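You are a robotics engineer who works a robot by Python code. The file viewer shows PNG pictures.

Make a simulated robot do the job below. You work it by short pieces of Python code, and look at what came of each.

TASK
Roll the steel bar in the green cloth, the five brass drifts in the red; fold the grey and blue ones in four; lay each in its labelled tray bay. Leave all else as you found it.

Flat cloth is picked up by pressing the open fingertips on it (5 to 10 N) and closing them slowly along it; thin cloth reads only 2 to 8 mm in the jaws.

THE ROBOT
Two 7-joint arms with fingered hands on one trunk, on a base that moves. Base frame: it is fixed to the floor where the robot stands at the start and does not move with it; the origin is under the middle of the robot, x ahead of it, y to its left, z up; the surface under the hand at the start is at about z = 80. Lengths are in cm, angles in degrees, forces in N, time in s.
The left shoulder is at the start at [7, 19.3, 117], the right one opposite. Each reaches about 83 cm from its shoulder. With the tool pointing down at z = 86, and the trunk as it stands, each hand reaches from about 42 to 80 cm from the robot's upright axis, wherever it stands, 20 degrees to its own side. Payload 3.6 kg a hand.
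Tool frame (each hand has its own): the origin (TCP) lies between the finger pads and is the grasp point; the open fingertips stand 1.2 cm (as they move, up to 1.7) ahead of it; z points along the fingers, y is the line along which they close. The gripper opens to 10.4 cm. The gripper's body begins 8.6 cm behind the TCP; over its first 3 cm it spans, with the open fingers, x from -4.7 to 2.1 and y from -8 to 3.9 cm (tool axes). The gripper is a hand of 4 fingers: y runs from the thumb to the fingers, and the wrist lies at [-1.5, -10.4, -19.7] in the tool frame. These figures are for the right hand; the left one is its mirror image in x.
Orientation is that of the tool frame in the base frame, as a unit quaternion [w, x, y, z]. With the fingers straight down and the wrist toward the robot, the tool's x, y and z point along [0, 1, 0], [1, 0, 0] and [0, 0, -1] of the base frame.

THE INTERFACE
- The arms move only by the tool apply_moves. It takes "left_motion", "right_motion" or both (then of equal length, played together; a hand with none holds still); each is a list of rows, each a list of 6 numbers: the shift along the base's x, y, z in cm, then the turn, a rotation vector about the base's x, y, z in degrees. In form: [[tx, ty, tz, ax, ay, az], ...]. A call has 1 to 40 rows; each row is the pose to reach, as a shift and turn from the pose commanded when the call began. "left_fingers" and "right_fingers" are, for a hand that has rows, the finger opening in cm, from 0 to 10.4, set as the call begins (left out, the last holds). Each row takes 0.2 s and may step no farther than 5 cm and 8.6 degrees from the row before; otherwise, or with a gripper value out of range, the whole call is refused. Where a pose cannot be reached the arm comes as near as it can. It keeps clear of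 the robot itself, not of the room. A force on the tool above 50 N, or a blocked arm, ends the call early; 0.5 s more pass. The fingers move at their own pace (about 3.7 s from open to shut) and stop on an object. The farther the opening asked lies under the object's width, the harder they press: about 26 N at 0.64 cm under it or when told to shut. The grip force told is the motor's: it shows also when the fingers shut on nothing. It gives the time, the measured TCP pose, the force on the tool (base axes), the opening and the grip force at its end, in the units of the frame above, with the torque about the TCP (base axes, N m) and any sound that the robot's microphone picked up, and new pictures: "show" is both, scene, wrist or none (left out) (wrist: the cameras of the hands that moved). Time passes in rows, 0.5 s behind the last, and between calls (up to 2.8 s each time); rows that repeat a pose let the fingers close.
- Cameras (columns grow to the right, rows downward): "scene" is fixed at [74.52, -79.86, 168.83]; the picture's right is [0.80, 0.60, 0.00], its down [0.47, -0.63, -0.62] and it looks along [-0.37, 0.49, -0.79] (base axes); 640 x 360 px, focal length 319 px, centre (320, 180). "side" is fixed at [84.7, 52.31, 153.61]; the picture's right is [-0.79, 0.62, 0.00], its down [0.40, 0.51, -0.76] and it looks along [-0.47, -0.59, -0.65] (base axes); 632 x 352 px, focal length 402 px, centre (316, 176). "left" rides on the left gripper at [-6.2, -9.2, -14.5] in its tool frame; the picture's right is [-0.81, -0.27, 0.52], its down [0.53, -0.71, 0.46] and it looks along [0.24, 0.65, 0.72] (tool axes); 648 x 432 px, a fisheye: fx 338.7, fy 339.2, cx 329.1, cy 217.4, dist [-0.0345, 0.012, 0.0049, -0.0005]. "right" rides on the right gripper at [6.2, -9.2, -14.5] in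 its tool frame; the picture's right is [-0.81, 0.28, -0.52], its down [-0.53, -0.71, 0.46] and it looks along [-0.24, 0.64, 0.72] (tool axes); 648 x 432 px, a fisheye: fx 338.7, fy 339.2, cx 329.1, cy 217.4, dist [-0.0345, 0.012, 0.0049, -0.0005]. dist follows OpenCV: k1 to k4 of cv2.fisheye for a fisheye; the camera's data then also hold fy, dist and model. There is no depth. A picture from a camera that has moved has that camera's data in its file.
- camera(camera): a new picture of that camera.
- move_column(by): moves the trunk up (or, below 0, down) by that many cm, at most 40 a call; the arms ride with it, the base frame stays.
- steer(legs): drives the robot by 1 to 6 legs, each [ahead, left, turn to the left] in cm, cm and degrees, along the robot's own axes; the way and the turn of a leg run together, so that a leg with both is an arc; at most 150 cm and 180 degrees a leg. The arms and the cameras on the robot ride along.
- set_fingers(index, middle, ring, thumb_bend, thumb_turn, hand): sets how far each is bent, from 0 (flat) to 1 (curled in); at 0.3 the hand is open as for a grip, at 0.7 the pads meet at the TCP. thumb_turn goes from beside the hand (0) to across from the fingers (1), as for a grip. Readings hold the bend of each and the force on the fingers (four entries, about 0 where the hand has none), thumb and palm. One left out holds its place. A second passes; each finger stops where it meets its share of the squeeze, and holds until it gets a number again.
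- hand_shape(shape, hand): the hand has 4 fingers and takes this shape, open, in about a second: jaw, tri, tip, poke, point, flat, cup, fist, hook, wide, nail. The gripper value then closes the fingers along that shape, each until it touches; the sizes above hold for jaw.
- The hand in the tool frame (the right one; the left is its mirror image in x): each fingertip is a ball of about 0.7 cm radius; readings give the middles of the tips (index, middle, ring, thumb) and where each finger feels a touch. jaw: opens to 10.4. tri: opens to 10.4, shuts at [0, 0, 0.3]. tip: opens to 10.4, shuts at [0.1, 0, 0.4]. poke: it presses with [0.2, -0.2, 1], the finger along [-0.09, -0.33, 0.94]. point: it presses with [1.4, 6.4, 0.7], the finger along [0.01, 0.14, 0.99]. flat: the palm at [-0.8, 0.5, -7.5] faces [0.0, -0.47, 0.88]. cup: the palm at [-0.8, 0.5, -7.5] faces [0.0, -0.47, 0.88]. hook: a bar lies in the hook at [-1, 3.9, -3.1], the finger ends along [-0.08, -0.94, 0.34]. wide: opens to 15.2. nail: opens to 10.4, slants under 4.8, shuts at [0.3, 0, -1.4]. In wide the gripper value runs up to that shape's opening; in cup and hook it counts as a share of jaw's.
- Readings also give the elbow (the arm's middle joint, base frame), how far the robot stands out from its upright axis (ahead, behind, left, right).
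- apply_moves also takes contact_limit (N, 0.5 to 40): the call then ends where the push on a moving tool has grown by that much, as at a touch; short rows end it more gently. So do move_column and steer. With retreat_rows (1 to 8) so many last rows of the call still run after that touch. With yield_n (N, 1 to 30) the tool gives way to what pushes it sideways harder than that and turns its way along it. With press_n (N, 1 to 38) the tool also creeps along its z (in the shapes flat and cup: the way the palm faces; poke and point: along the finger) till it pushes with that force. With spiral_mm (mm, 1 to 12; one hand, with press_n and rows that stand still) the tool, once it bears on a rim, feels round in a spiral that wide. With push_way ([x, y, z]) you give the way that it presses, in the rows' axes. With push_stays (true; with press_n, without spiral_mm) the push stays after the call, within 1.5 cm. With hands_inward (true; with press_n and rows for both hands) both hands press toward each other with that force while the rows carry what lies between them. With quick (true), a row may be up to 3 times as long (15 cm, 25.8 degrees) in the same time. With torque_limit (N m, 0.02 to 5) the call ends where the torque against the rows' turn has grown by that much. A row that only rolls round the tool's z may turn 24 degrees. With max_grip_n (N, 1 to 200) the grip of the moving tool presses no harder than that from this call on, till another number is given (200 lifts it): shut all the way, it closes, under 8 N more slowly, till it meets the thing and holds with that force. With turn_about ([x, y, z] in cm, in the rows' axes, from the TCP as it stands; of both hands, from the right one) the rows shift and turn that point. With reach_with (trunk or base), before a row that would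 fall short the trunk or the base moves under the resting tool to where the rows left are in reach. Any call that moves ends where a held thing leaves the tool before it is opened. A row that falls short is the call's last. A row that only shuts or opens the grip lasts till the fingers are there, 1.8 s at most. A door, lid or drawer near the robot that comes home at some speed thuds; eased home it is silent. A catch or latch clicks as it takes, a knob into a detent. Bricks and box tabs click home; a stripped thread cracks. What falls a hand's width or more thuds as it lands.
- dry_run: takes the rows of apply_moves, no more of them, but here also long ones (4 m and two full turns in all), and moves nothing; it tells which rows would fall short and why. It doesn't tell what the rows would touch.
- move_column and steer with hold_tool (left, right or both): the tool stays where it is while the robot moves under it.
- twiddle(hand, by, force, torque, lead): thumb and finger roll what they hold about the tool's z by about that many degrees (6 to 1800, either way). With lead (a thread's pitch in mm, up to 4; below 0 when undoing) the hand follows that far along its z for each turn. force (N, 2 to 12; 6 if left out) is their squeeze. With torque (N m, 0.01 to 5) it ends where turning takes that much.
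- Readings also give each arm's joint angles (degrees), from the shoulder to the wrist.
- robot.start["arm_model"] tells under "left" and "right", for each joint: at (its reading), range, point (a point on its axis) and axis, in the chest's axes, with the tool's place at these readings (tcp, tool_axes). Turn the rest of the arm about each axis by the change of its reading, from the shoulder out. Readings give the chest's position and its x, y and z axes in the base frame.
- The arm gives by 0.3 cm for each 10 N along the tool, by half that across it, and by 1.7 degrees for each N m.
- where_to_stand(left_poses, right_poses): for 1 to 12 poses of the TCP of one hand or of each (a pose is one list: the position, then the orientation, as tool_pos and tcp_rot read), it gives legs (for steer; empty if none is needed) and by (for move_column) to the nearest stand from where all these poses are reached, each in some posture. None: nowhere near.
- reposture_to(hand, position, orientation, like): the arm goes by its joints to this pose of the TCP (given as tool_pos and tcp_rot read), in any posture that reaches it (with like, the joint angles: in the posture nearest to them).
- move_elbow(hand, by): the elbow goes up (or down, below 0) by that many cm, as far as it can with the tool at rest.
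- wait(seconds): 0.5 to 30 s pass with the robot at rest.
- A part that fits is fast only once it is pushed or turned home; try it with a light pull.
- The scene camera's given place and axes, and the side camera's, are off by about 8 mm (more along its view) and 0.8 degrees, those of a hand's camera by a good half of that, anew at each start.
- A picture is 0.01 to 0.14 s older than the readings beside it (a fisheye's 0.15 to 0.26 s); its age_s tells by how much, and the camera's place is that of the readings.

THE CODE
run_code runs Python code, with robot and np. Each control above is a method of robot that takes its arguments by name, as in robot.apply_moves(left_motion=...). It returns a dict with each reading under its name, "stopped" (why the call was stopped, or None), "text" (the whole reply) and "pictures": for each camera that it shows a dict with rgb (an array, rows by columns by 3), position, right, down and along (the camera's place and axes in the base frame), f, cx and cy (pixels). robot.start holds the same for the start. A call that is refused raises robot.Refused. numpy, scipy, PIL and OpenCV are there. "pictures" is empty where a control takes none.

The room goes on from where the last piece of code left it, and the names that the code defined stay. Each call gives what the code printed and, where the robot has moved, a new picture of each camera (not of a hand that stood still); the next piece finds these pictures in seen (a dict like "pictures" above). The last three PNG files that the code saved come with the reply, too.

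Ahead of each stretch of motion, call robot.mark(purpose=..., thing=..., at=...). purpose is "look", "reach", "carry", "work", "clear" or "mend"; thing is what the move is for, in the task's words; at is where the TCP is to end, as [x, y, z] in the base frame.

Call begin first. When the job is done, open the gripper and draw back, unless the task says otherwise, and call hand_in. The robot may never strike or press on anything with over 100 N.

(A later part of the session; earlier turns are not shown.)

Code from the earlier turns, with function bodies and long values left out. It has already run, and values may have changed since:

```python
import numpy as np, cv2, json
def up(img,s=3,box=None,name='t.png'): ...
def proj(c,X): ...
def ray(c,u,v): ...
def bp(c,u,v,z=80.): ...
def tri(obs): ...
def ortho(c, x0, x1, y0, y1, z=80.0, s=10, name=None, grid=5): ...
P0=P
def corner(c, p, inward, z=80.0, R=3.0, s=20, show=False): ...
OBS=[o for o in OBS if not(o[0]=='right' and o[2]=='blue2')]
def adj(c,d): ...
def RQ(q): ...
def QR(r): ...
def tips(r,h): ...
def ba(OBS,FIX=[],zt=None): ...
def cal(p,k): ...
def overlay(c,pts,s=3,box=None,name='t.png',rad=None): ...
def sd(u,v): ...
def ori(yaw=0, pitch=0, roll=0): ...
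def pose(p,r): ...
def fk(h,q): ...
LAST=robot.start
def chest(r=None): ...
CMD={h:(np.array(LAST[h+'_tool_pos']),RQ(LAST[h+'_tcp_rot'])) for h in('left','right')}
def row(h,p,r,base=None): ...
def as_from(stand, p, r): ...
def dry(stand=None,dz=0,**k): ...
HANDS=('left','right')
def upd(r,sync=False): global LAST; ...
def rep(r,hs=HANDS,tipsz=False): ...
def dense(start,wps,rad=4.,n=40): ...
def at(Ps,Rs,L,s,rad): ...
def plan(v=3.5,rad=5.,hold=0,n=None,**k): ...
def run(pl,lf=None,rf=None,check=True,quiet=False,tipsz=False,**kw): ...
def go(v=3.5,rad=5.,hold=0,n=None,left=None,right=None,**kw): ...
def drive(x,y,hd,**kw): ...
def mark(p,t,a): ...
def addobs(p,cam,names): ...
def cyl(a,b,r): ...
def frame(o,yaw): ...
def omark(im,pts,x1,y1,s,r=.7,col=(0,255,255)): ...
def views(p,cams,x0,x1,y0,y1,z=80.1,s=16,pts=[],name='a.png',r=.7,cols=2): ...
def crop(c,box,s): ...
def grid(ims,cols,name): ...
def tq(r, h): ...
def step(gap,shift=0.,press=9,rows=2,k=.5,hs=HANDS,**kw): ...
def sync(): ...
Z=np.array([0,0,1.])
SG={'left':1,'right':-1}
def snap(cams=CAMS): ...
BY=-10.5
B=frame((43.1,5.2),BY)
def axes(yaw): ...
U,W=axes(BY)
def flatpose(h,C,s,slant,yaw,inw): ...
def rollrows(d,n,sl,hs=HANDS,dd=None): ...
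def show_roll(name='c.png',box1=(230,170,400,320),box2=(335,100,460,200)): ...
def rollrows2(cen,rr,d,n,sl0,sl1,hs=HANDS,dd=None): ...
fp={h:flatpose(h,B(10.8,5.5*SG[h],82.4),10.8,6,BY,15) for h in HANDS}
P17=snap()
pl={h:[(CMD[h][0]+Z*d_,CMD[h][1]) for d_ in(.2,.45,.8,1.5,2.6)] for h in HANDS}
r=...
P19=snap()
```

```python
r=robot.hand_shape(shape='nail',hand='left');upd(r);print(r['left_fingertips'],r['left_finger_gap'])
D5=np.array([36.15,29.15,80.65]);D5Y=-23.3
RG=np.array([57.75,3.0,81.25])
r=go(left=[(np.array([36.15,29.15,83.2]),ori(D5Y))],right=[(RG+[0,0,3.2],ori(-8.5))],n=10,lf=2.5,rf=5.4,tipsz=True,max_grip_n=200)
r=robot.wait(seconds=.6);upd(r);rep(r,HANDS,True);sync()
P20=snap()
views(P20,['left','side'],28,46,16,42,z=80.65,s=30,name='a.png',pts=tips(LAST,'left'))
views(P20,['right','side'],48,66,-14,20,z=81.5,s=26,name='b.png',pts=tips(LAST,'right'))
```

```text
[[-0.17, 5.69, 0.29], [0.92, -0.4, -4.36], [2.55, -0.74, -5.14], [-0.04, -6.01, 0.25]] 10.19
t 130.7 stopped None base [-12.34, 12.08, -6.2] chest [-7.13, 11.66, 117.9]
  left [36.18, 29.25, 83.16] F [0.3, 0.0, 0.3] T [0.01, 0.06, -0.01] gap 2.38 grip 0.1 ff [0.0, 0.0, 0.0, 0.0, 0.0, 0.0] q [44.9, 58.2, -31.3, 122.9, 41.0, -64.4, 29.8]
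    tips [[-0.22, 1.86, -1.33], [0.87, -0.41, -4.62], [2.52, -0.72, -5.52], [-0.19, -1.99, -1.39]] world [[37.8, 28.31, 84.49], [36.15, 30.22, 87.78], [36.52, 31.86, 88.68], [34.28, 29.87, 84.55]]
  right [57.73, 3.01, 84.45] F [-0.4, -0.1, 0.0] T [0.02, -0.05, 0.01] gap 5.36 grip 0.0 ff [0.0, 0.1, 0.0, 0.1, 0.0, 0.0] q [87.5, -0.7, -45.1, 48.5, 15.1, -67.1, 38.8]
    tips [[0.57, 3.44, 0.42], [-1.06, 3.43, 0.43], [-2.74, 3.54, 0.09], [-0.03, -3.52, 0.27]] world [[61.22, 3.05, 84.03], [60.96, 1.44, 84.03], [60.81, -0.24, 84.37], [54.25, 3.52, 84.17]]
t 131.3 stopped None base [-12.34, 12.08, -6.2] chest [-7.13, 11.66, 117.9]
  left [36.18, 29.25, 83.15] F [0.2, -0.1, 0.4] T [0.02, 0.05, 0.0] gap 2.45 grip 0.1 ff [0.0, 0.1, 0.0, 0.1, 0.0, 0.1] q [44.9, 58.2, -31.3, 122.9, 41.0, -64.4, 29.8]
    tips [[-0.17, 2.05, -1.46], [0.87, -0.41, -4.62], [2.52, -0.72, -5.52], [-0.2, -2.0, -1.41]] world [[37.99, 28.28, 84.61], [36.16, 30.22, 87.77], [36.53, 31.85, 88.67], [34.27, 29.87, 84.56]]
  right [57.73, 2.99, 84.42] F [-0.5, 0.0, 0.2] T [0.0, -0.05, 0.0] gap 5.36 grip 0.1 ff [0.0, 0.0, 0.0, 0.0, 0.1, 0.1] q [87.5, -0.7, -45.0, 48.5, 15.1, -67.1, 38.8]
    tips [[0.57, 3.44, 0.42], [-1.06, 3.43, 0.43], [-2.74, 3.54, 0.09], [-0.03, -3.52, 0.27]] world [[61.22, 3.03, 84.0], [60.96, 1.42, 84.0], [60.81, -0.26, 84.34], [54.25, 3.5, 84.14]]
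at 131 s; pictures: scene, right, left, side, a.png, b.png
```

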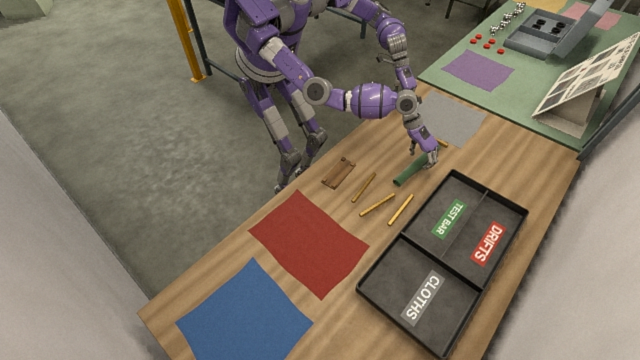

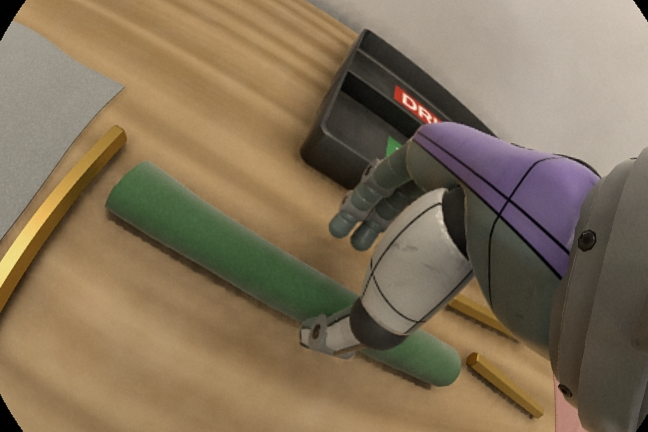

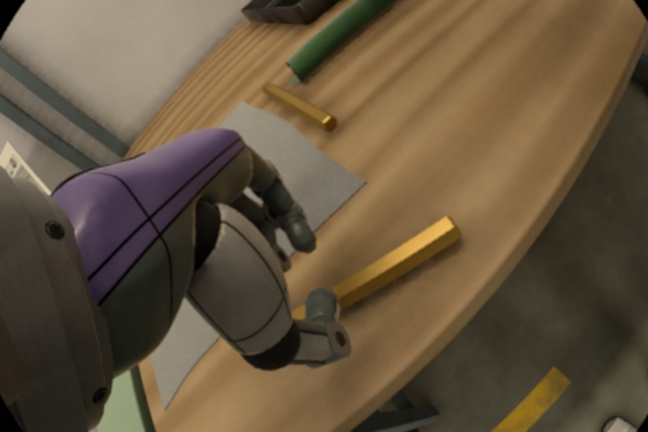

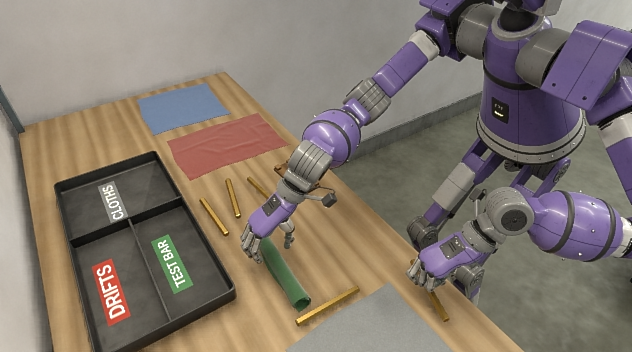

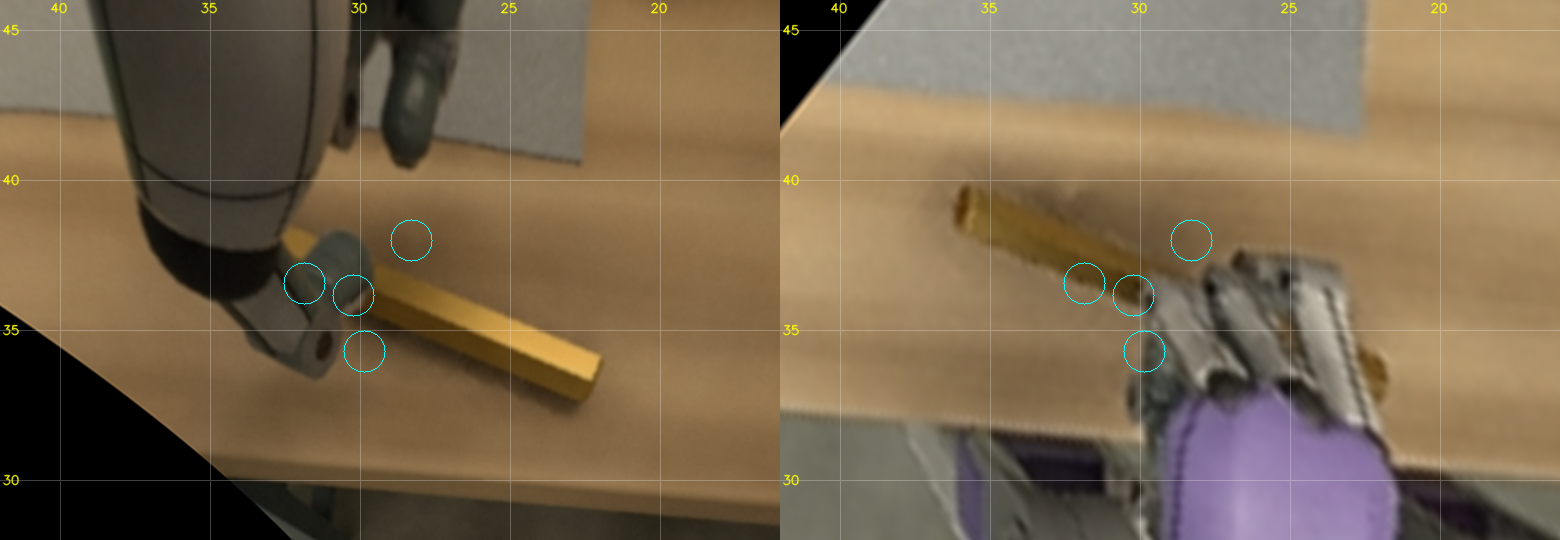

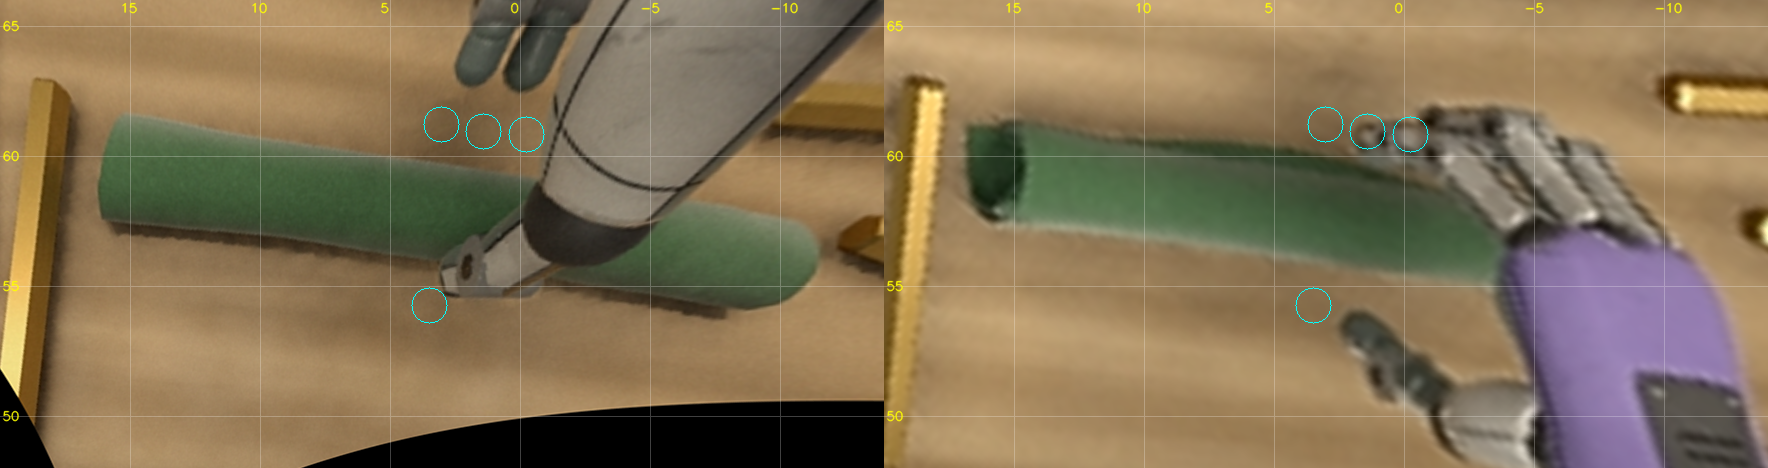

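```python
r=go(left=[(np.array([36.1,29.35,79.7]),ori(D5Y))],right=[(np.array([57.7,3.0,81.27]),ori(-8.5))],n=5,tipsz=True)
r=go(left=[CMD['left']],n=4,press_n=3,tipsz=True,check=False)
r=go(left=[CMD['left']],n=8,lf=0.,max_grip_n=8,press_n=3,tipsz=True,check=False)
r=go(right=[CMD['right']],n=1,rf=0.,max_grip_n=24,tipsz=True,check=False)
```

```text
t 132.7 stopped None base [-12.33, 12.08, -6.2] chest [-7.13, 11.66, 117.9]
  left [36.08, 29.37, 79.67] F [0.2, -0.1, 0.1] T [0.01, 0.04, -0.01] gap 2.45 grip 0.1 ff [0.0, 0.1, 0.0, 0.0, 0.0, 0.0] q [41.6, 56.3, -32.7, 119.5, 36.8, -60.1, 29.5]
    tips [[-0.17, 2.05, -1.46], [0.87, -0.41, -4.62], [2.52, -0.72, -5.52], [-0.2, -2.0, -1.41]] world [[37.9, 28.41, 81.13], [36.04, 30.33, 84.29], [36.4, 31.97, 85.19], [34.16, 29.97, 81.08]]
  right [57.71, 2.99, 81.29] F [-0.4, 0.3, 0.2] T [-0.03, -0.03, -0.02] gap 5.36 grip 0.1 ff [0.0, 0.0, 0.0, 0.0, 0.1, 0.1] q [86.2, -1.9, -45.1, 43.4, 14.7, -61.7, 38.1]
    tips [[0.57, 3.44, 0.42], [-1.06, 3.43, 0.43], [-2.74, 3.54, 0.09], [-0.03, -3.52, 0.27]] world [[61.2, 3.05, 80.86], [60.95, 1.44, 80.84], [60.81, -0.24, 81.17], [54.22, 3.48, 81.03]]
t 134.0 stopped None base [-12.33, 12.08, -6.2] chest [-7.14, 11.65, 117.9]
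  left [36.05, 29.35, 79.27] F [0.3, -0.3, 1.9] T [-0.01, 0.01, 0.0] gap 2.56 grip 0.0 ff [1.8, 0.0, 0.0, 0.0, 0.1, 0.0] q [41.3, 56.1, -32.9, 119.1, 36.3, -59.5, 29.4]
    tips [[-0.14, 1.85, -1.43], [0.87, -0.41, -4.62], [2.52, -0.72, -5.52], [-0.21, -1.98, -1.48]] world [[37.7, 28.5, 80.7], [36.01, 30.32, 83.89], [36.37, 31.96, 84.79], [34.14, 29.94, 80.75]]
t 136.9 stopped None base [-12.34, 12.08, -6.2] chest [-7.15, 11.66, 117.9]
  left [36.08, 29.38, 79.23] F [0.0, 0.5, 3.4] T [-0.03, -0.01, 0.02] gap 1.26 grip 8.1 ff [9.2, 0.0, 0.1, 0.0, 7.4, 0.0] q [41.2, 56.1, -32.8, 119.0, 36.3, -59.4, 29.3]
    tips [[-0.28, 1.32, -1.4], [0.86, -0.27, -5.81], [2.56, -0.55, -6.45], [-0.3, -1.45, -1.58]] world [[37.18, 28.61, 80.63], [36.16, 30.29, 85.04], [36.57, 31.96, 85.68], [34.63, 29.67, 80.81]]
t 139.4 stopped None base [-12.34, 12.08, -6.3] chest [-7.16, 11.65, 117.9]
  right [57.71, 2.94, 81.34] F [-0.2, -1.1, 2.4] T [0.0, -0.09, -0.04] gap 1.08 grip 23.8 ff [1.0, 0.4, 0.0, 0.1, 0.3, 0.1] q [86.1, -1.8, -45.1, 43.6, 14.5, -61.8, 38.3]
    tips [[1.09, 0.93, 0.43], [-0.96, 1.07, 0.41], [-2.69, 1.2, 0.02], [0.07, -2.86, 0.24]] world [[58.79, 3.88, 80.91], [58.63, 1.83, 80.92], [58.5, 0.1, 81.31], [54.89, 3.43, 81.11]]
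at 139 s; pictures: scene, right, left, side
```

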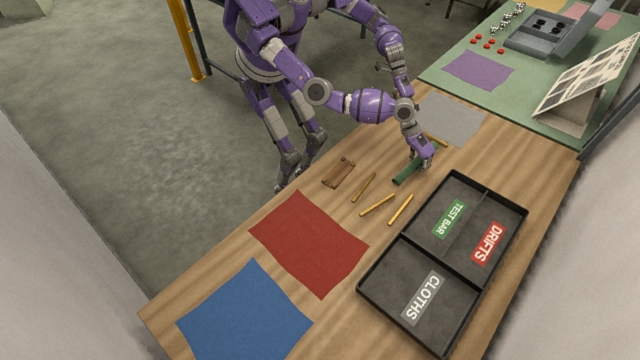

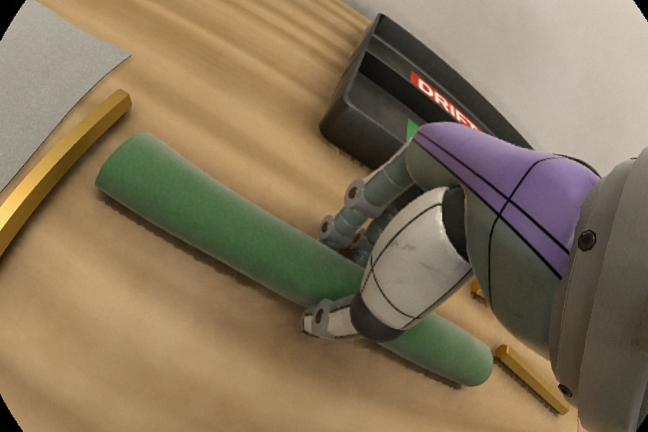

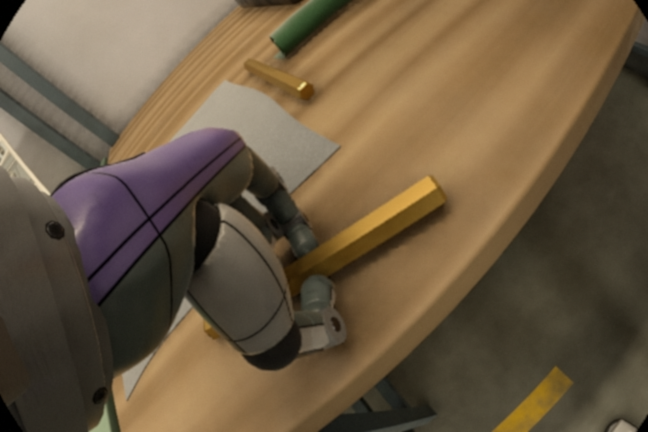

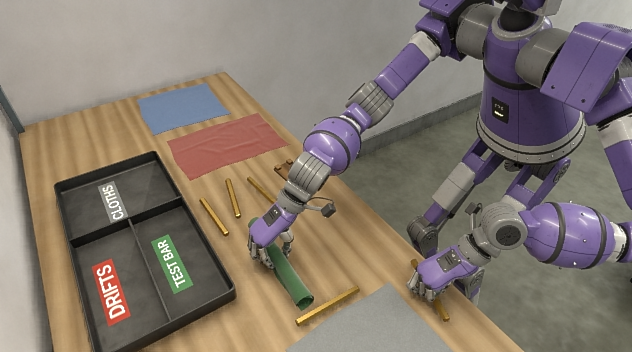

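```python
mark('carry','green roll',[74.3,-11.5,82])
r=go(left=[(CMD['left'][0]+3.2*Z,CMD['left'][1])],right=[(CMD['right'][0]+3*Z,CMD['right'][1])],n=7,tipsz=True)
```

```text
t 141.5 stopped None base [-12.33, 12.08, -6.2] chest [-7.05, 11.66, 117.9]
  left [36.14, 29.38, 82.34] F [0.2, 0.2, -2.3] T [-0.04, 0.01, -0.02] gap 1.04 grip 7.8 ff [6.1, 0.0, 0.0, 0.0, 6.1, 0.0] q [43.6, 57.8, -31.2, 122.4, 39.7, -63.6, 30.0]
    tips [[-0.31, 1.12, -1.4], [0.89, -0.19, -5.86], [2.52, -0.34, -6.64], [-0.17, -1.36, -1.56]] world [[37.05, 28.66, 83.74], [36.31, 30.27, 88.2], [36.82, 31.83, 88.98], [34.82, 29.76, 83.9]]
  right [57.8, 3.02, 84.25] F [-0.4, 0.1, -7.7] T [0.01, -0.12, -0.01] gap 0.5 grip 23.8 ff [0.8, 0.6, 0.1, 0.1, 0.5, 0.1] q [88.0, -0.1, -46.6, 48.2, 17.3, -66.4, 38.9]
    tips [[0.66, 1.13, 0.63], [-1.09, 1.05, 0.52], [-2.7, 1.08, -0.03], [0.04, -2.8, 0.42]] world [[59.01, 3.51, 83.62], [58.68, 1.79, 83.72], [58.47, 0.19, 84.26], [55.04, 3.47, 83.84]]
at 142 s; pictures: scene, right, left, side
```

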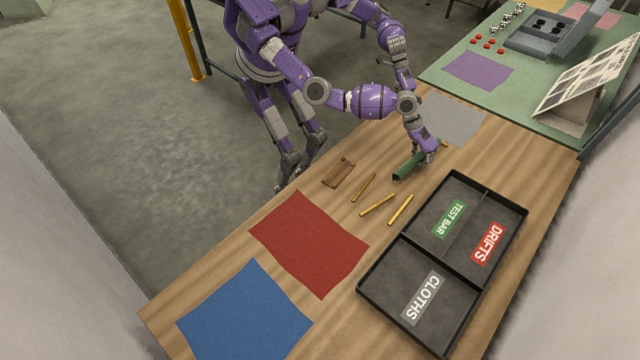

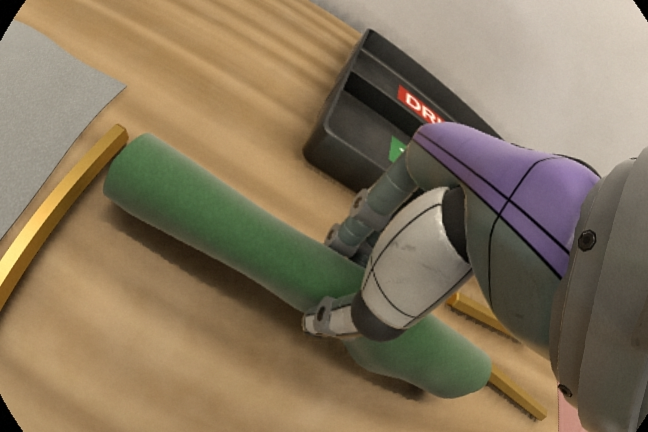

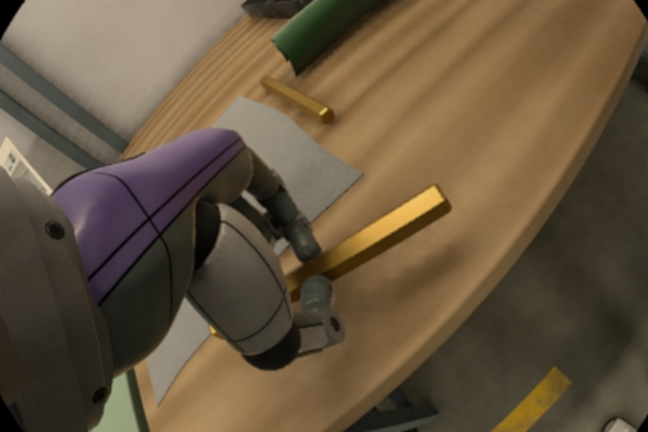

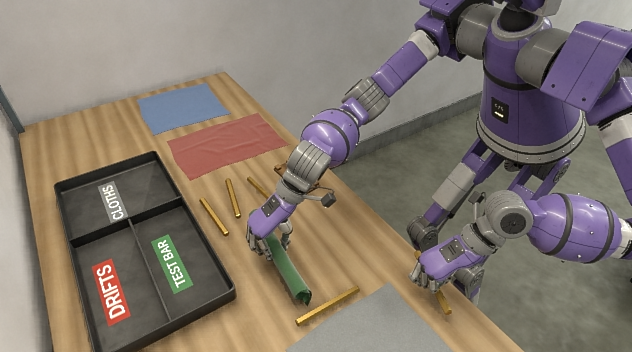

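```python
sync()
ST=(7,0,-5)
# hand poses now such that, after the step, the roll is over its bay
pR,RR=as_from(ST,[76.5,-11.6,89.5],ori(-4.6))
pL,RL=as_from(ST,[50,40,90],ori(-20))
print(pR,pL)
r=go(left=[(CMD['left'][0]+4*Z,CMD['left'][1]),(pL,RL)],right=[(CMD['right'][0]+4*Z,CMD['right'][1]),(pR,RR)],v=2.4,rad=3)
r=drive(*ST)
```

```text
[56.91182543 -0.97295411 89.5       ] [31.49826618 51.17070328 90.        ]
t 145.4 stopped None base [-12.33, 12.08, -6.2] chest [-7.06, 11.66, 117.93]
  left [31.47, 51.15, 90.0] F [0.4, -0.1, -2.0] T [0.0, 0.06, -0.01] gap 0.97 grip 8.1 ff [5.8, 0.0, 0.0, 0.1, 5.8, 0.1] q [39.9, 113.2, -46.6, 115.8, 108.9, -14.6, -13.1]
  right [56.84, -0.95, 89.59] F [-0.4, -0.1, -7.7] T [0.04, -0.13, 0.0] gap 0.5 grip 24.4 ff [0.7, 0.6, 0.1, 0.0, 0.4, 0.1] q [88.0, 7.6, -43.2, 61.8, 21.5, -75.0, 33.4]
t 148.1 stopped None base [7.26, 0.25, -4.6] chest [12.57, -0.17, 117.93]
  left [49.98, 40.32, 90.0] F [0.2, 0.1, -1.9] T [0.0, 0.03, -0.01] gap 0.97 grip 7.9 ff [5.9, 0.0, 0.1, 0.1, 5.6, 0.0] q [40.1, 113.2, -46.9, 115.9, 109.0, -14.2, -13.2]
  right [76.83, -11.02, 89.57] F [-0.4, 0.2, -7.5] T [-0.01, -0.1, -0.02] gap 0.5 grip 24.0 ff [0.9, 0.5, 0.0, 0.1, 0.3, 0.0] q [88.1, 7.5, -43.2, 61.6, 21.6, -74.9, 33.4]
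at 149 s; pictures: scene, right, left, side
```

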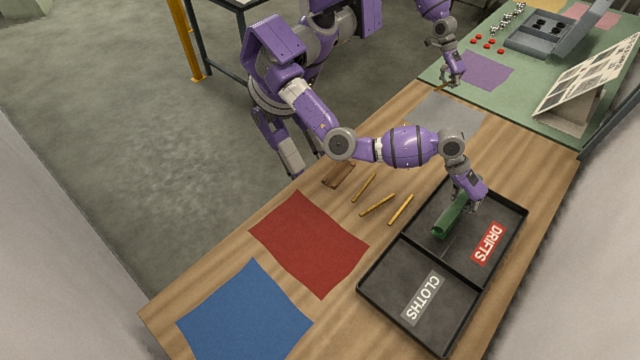

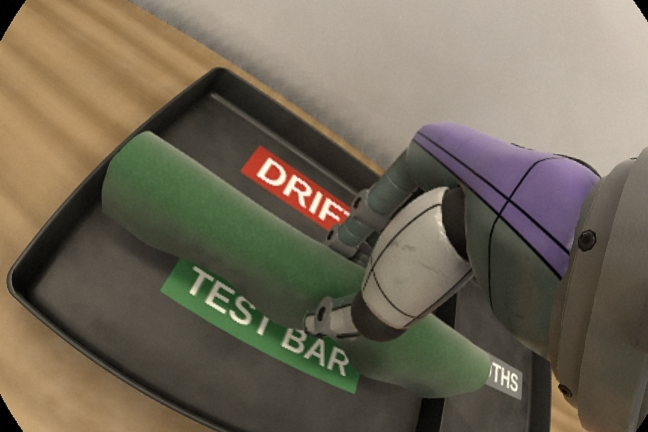

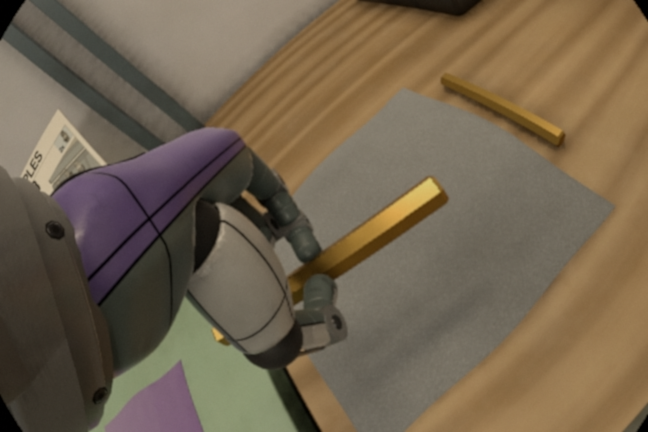

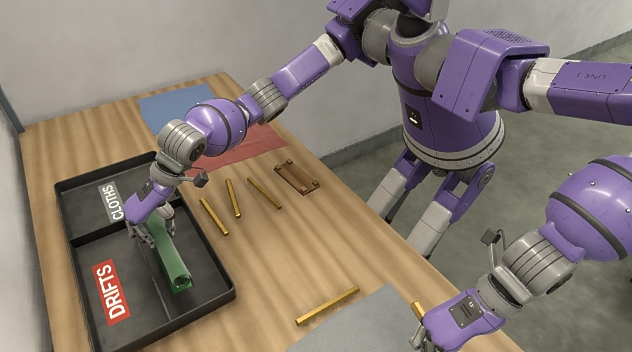

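```python
P21=snap()
ims=[ortho(cal(P21,k),64,96,-32,10,z=z_,s=15) for z_ in(89.4,83.6) for k in('right','side','scene')]
grid(ims,3,'a.png')
```

```text
at 149 s; pictures: a.png
```

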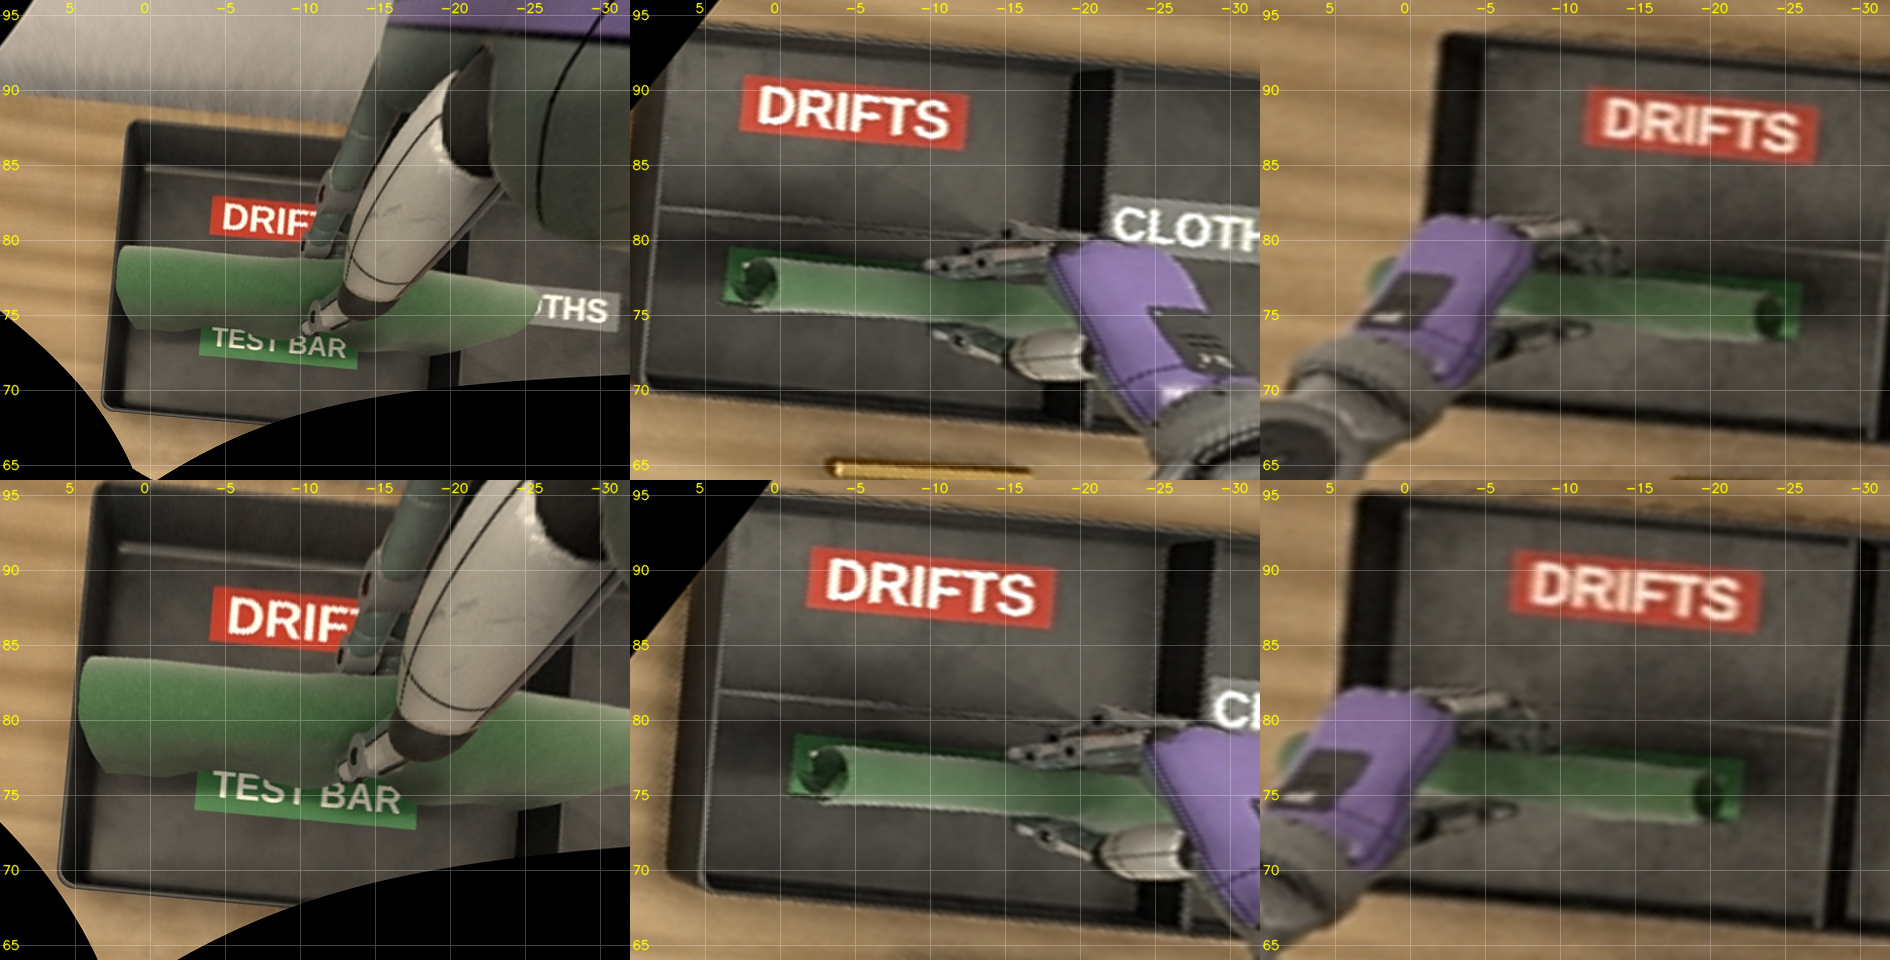

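```python
Rr_=ori(-4.6)
r=go(right=[([77.7,-11.5,85.3],Rr_),([77.3,-11.45,84.2],Rr_),([75.6,-11.3,83.0],Rr_),([74.9,-11.25,82.5],Rr_)],n=11,rad=1,tipsz=True)
r=go(right=[([74.7,-11.25,81.3],Rr_)],n=5,contact_limit=7,tipsz=True)
```

```text
t 151.3 stopped None base [7.28, 0.24, -4.6] chest [12.62, -0.2, 117.93]
  right [74.89, -11.31, 82.47] F [-0.3, 0.1, -7.4] T [0.01, -0.09, -0.01] gap 0.5 grip 23.8 ff [0.8, 0.6, 0.0, 0.0, 0.4, 0.0] q [79.9, 8.9, -44.3, 63.7, 17.5, -69.3, 36.2]
    tips [[0.67, 1.07, 0.55], [-1.11, 0.97, 0.56], [-2.7, 1.08, -0.03], [-0.11, -2.79, 0.43]] world [[76.01, -10.73, 81.92], [75.77, -12.5, 81.92], [75.74, -14.09, 82.51], [72.1, -11.19, 82.03]]
t 152.9 stopped stopped in row 5 (right hand): the force on the tool changed by as much as was asked; the commanded pose now lies on the row's line, as far along as the tool got base [7.27, 0.23, -4.6] chest [12.58, -0.19, 117.92]
  right [74.79, -11.16, 81.93] F [-0.2, 0.4, -5.0] T [0.01, -0.08, -0.01] gap 0.5 grip 24.0 ff [0.7, 0.6, 0.0, 0.0, 0.4, 0.0] q [79.5, 8.6, -44.3, 63.0, 17.2, -68.7, 36.3]
    tips [[0.67, 1.07, 0.55], [-1.11, 0.97, 0.56], [-2.7, 1.08, -0.03], [-0.11, -2.79, 0.43]] world [[75.91, -10.58, 81.38], [75.66, -12.35, 81.37], [75.64, -13.94, 81.97], [72.0, -11.04, 81.5]]
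at 153 s; pictures: scene, right, side
```

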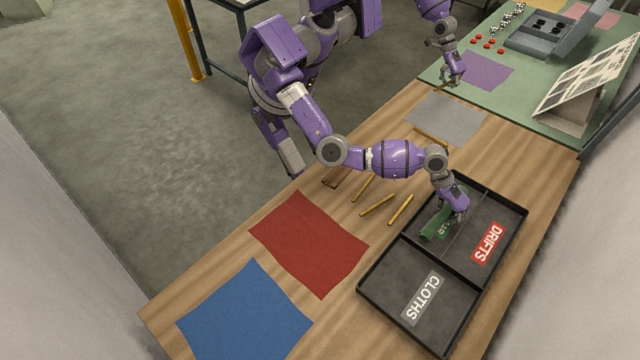

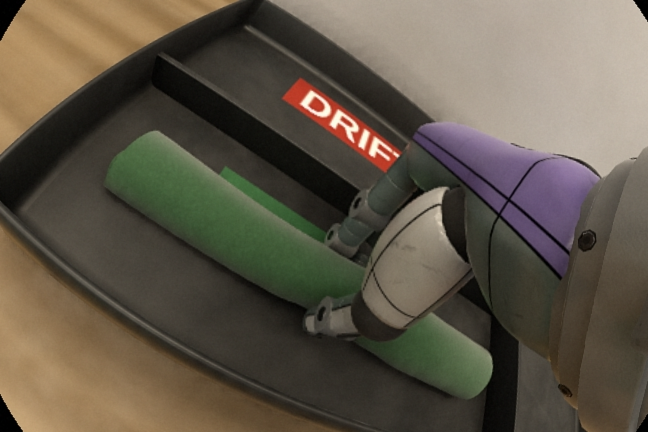

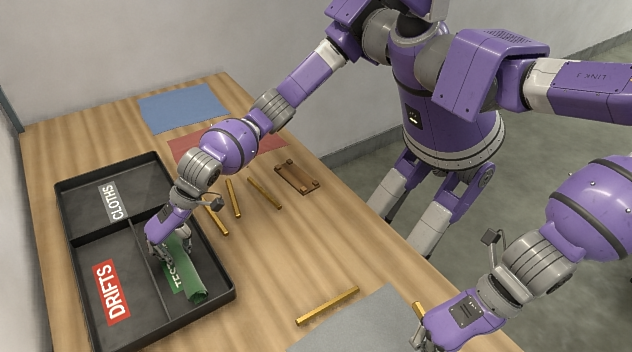

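```python
p=CMD['right'][0]
r=go(right=[(p-.22*Z,Rr_)],n=2,check=False)
mark('clear','green roll',p+6*Z)
r=go(right=[CMD['right']],n=1,rf=5.0,tipsz=True,check=False)
D4=np.array([55.3,18.97,80.65]);D4Y=83.7
mark('reach','brass drift',[55.3,19,79.3])
r=go(right=[(p+[-.5,0,6],Rr_),([66,2,89],ori(35)),([55.3,18.9,85],ori(D4Y))],v=3.3,rad=3)
r=robot.hand_shape(shape='nail',hand='right');upd(r);sync()
r=go(right=[([55.3,18.9,82.6],ori(D4Y))],n=13,rf=2.3,tipsz=True)
P22=snap()
views(P22,['right','side','scene','left'],44,66,8,30,z=80.65,s=26,name='a.png',pts=tips(LAST,'right')[[0,3]])
views(P22,['side','scene'],64,96,-32,10,z=81.8,s=20,name='b.png')
```

```text
t 153.8 stopped None base [7.28, 0.24, -4.6] chest [12.57, -0.19, 117.93]
  right [74.77, -11.22, 81.88] F [0.3, 0.6, -2.0] T [0.07, -0.03, 0.0] gap 0.5 grip 23.6 ff [0.7, 0.6, 0.0, 0.0, 0.4, 0.0] q [79.5, 8.7, -44.0, 62.8, 17.9, -68.5, 35.5]
t 157.0 stopped None base [7.27, 0.24, -4.6] chest [12.54, -0.19, 117.93]
  right [74.76, -11.23, 81.86] F [-0.9, 0.4, 0.2] T [-0.04, -0.07, -0.01] gap 5.04 grip 0.0 ff [0.0, 0.5, 0.1, 0.0, 0.0, 0.1] q [79.3, 8.8, -44.0, 63.0, 17.6, -68.3, 35.6]
    tips [[0.6, 3.17, 0.44], [-1.1, 3.22, 0.3], [-2.71, 3.18, -0.04], [0.03, -3.42, 0.29]] world [[77.97, -10.88, 81.43], [77.89, -12.58, 81.56], [77.72, -14.18, 81.89], [71.35, -10.93, 81.57]]
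t 161.4 stopped None base [7.28, 0.24, -4.6] chest [12.55, -0.18, 117.95]
  right [55.3, 18.76, 84.89] F [-0.4, 0.2, 0.0] T [-0.03, -0.05, -0.02] gap 4.97 grip 0.0 ff [0.0, 0.1, 0.0, 0.0, 0.0, 0.1] q [86.8, -5.7, -68.8, 69.6, 66.5, -65.0, -24.5]
t 166.7 stopped None base [7.28, 0.24, -4.6] chest [12.56, -0.18, 117.91]
  right [55.32, 18.95, 82.6] F [-0.5, 0.1, 0.1] T [-0.02, -0.07, -0.03] gap 2.3 grip 0.1 ff [0.0, 0.1, 0.1, 0.0, 0.0, 0.0] q [95.9, -3.8, -86.6, 67.1, 81.1, -50.8, -22.0]
    tips [[0.21, 1.94, -1.41], [-0.86, -0.42, -4.61], [-2.52, -0.72, -5.48], [0.2, -1.85, -1.46]] world [[55.34, 20.9, 84.01], [56.14, 18.43, 87.21], [57.76, 17.95, 88.07], [54.92, 17.13, 84.06]]
at 167 s; pictures: scene, right, side, a.png, b.png
```

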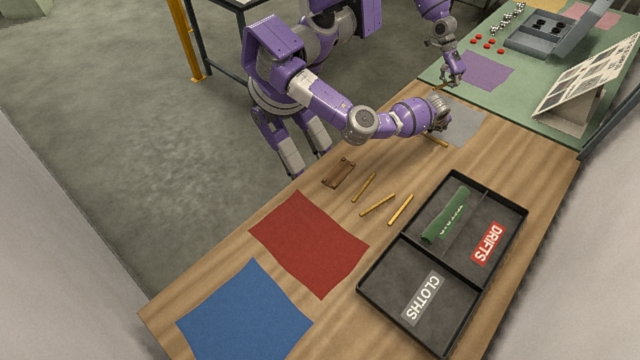

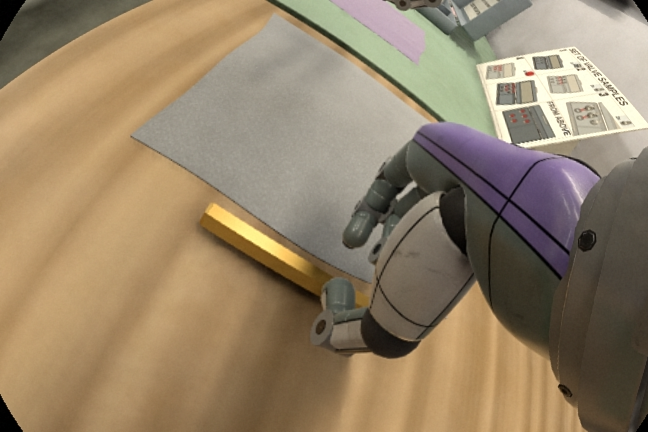

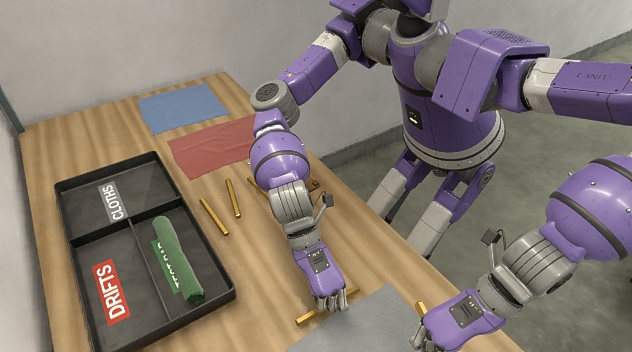

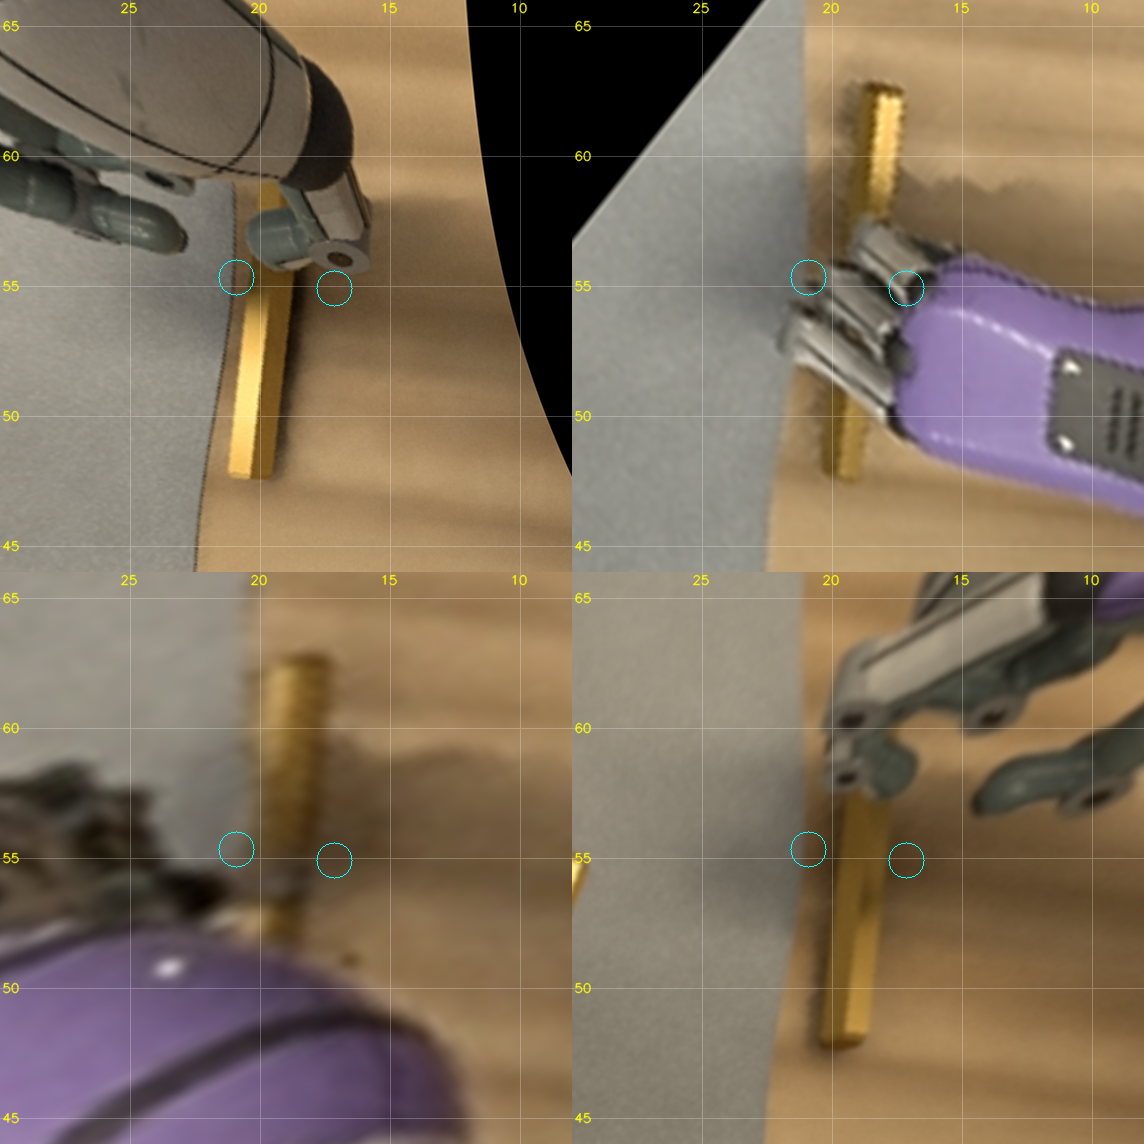

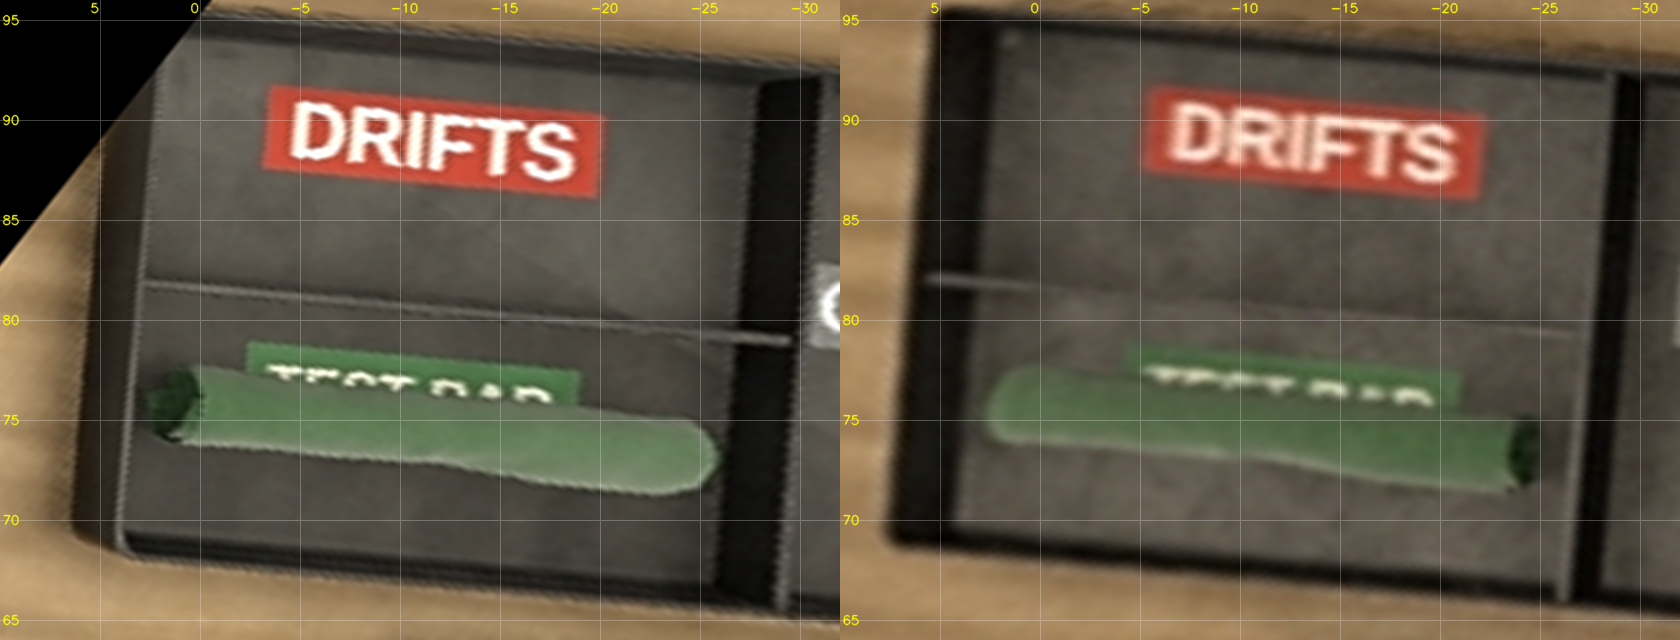

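```python
DC,ZT,PT,s=ba(OBS,zt=80.1);print({k:v.round(2) for k,v in DC.items()},ZT)
def nailpick(h,c,yaw,lift=3.2):
    R_=ori(yaw);t=np.array([c[0],c[1],79.6])-R_.apply([-.22*SG[h],0,0])
    k={h:[(t+[0,0,1.5],R_),(t,R_)]};g={('lf' if h=='left' else 'rf'):0.}
    go(**k,v=1.6,rad=1,quiet=True)
    go(**{h:[CMD[h]]},n=4,press_n=3,check=False,tipsz=True)
    go(**{h:[CMD[h]]},n=7,press_n=3,max_grip_n=8,check=False,**g)
    return go(**{h:[(CMD[h][0]+lift*Z,R_)]},n=5,tipsz=True)
r=nailpick('right',[55.25,18.85],D4Y)
```

```text
{'scene': array([ 0.19, -0.33, -0.33, -0.1 ,  0.16,  0.39]), 'side': array([ 0.07, -0.17, -0.64,  0.03, -0.03,  0.32]), 'right': array([-0.26,  0.02,  0.12,  0.06, -0.15, -0.1 ]), 'left': array([ 0.34, -0.09,  0.16, -0.03,  0.17,  0.01])} 80.10513982910899
t 169.0 stopped None base [7.28, 0.24, -4.6] chest [12.53, -0.2, 117.92]
  right [55.48, 18.94, 79.33] F [-0.3, 0.0, 3.5] T [0.05, -0.04, -0.03] gap 2.34 grip 0.0 ff [0.0, 0.0, 0.0, 0.0, 0.0, 0.1] q [92.4, -5.1, -87.0, 62.5, 80.7, -48.5, -26.3]
    tips [[0.28, 1.81, -1.38], [-0.86, -0.42, -4.61], [-2.52, -0.72, -5.48], [0.2, -1.85, -1.46]] world [[55.41, 20.76, 80.72], [56.3, 18.41, 83.93], [57.92, 17.91, 84.8], [55.08, 17.12, 80.78]]
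t 171.3 stopped None base [7.28, 0.24, -4.6] chest [12.54, -0.19, 117.91]
  right [55.43, 18.91, 79.36] F [-0.2, 1.1, 3.3] T [0.0, -0.05, -0.05] gap 1.26 grip 8.4 ff [6.8, 0.0, 0.0, 0.0, 6.3, 0.0] q [92.3, -4.9, -86.9, 62.8, 80.6, -48.5, -26.1]
t 172.8 stopped None base [7.28, 0.24, -4.6] chest [12.57, -0.18, 117.91]
  right [55.45, 18.84, 82.43] F [-0.5, 0.0, -2.2] T [0.0, -0.07, -0.04] gap 0.9 grip 8.0 ff [5.9, 0.0, 0.0, 0.0, 6.0, 0.0] q [95.0, -3.8, -85.5, 66.7, 80.6, -51.4, -23.4]
    tips [[0.28, 1.14, -1.32], [-0.91, -0.21, -5.85], [-2.57, -0.4, -6.56], [0.33, -1.37, -1.49]] world [[55.29, 20.0, 83.76], [56.34, 18.51, 88.28], [57.97, 18.14, 88.98], [54.98, 17.51, 83.92]]
at 173 s; pictures: scene, right, side
```

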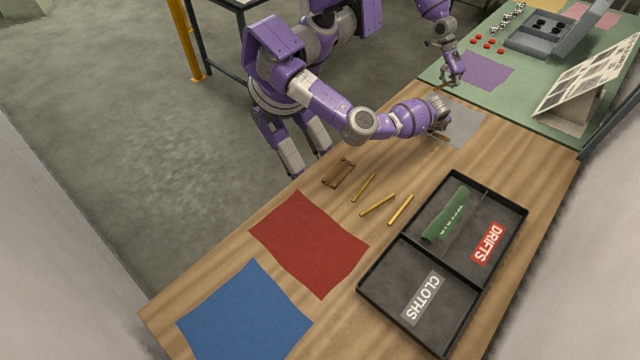

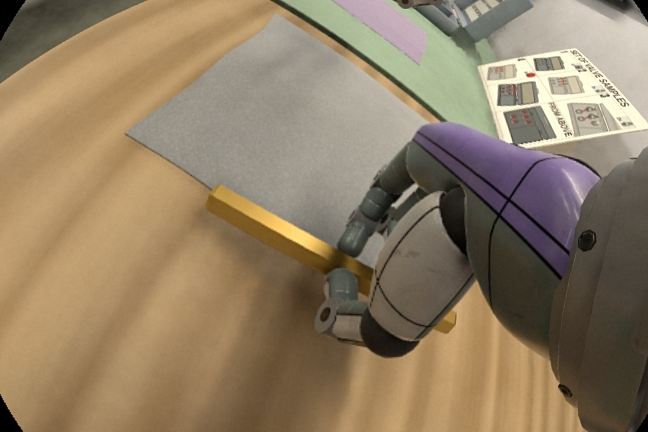

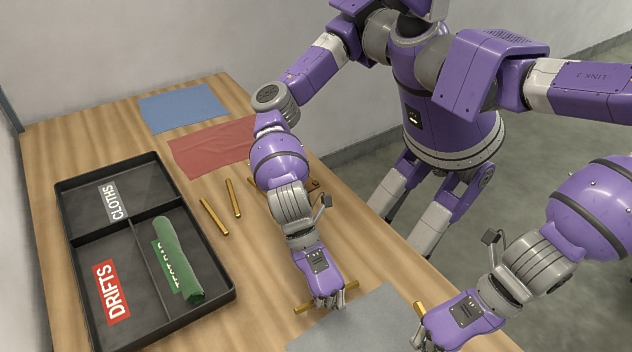

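```python
sync()
RY=-6.5;RF=frame((27.8,-42.45),RY)
print('wall',[bp(cal(P0,'side'),u,v,0).round(0) for u,v in((322,172),(415,133),(600,50))],bp(cal(P0,'scene'),150,298,0).round(0),bp(cal(P0,'scene'),0,110,0).round(0))
ST=(-11,-38.1,RY)
pR,RR=as_from(ST,RF(16.2,0,86),ori(RY))
pL,RL=as_from(ST,RF(12,29,88),ori(RY-12))
print(pR,pL)
mark('carry','brass drifts',RF(16.2,0,79.5))
r=go(right=[(CMD['right'][0]+[0,-2,3],ori(D4Y-8)),(pR,RR)],left=[((CMD['left'][0]+pL)/2+[0,2,0],ori(-18)),(pL,RL)],v=3.3,rad=3)
r=drive(*ST)
```

```text
wall [array([-31., -88.,   0.]), array([-105.,  -81.,   -0.]), array([-338.,  -63.,    0.])] [-29. -89.   0.] [-258.  -70.    0.]
[62.35071124 -4.12041009 86.        ] [60.49000875 25.12301287 88.        ]
t 176.9 stopped None base [7.28, 0.24, -4.6] chest [12.57, -0.18, 117.92]
  left [60.54, 25.14, 88.01] F [0.5, 0.2, -2.0] T [-0.02, 0.06, -0.03] gap 0.94 grip 7.7 ff [6.3, 0.0, 0.0, 0.1, 6.2, 0.0] q [-26.6, 118.0, 26.4, 113.4, 54.4, -27.5, 59.9]
  right [62.36, -4.15, 86.05] F [-0.5, 0.2, -2.2] T [-0.06, -0.06, -0.03] gap 0.86 grip 7.6 ff [7.8, 0.0, 0.0, 0.1, 7.4, 0.0] q [94.5, 22.3, -81.0, 99.2, 33.3, -83.7, 75.7]
t 180.8 stopped None base [-10.92, -38.93, -6.0] chest [-5.37, -39.57, 117.92]
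  left [43.14, -15.37, 88.06] F [0.2, 0.0, -2.0] T [0.0, 0.03, -0.01] gap 0.97 grip 7.6 ff [5.8, 0.0, 0.0, 0.0, 5.8, 0.0] q [-26.5, 117.8, 26.4, 113.5, 54.3, -27.6, 59.9]
  right [44.31, -44.65, 86.08] F [-0.4, 0.0, -2.0] T [-0.03, -0.03, -0.01] gap 0.86 grip 8.0 ff [7.8, 0.1, 0.1, 0.0, 7.4, 0.0] q [94.3, 22.5, -81.0, 99.5, 32.9, -83.5, 76.0]
at 181 s; pictures: scene, right, left, side
```

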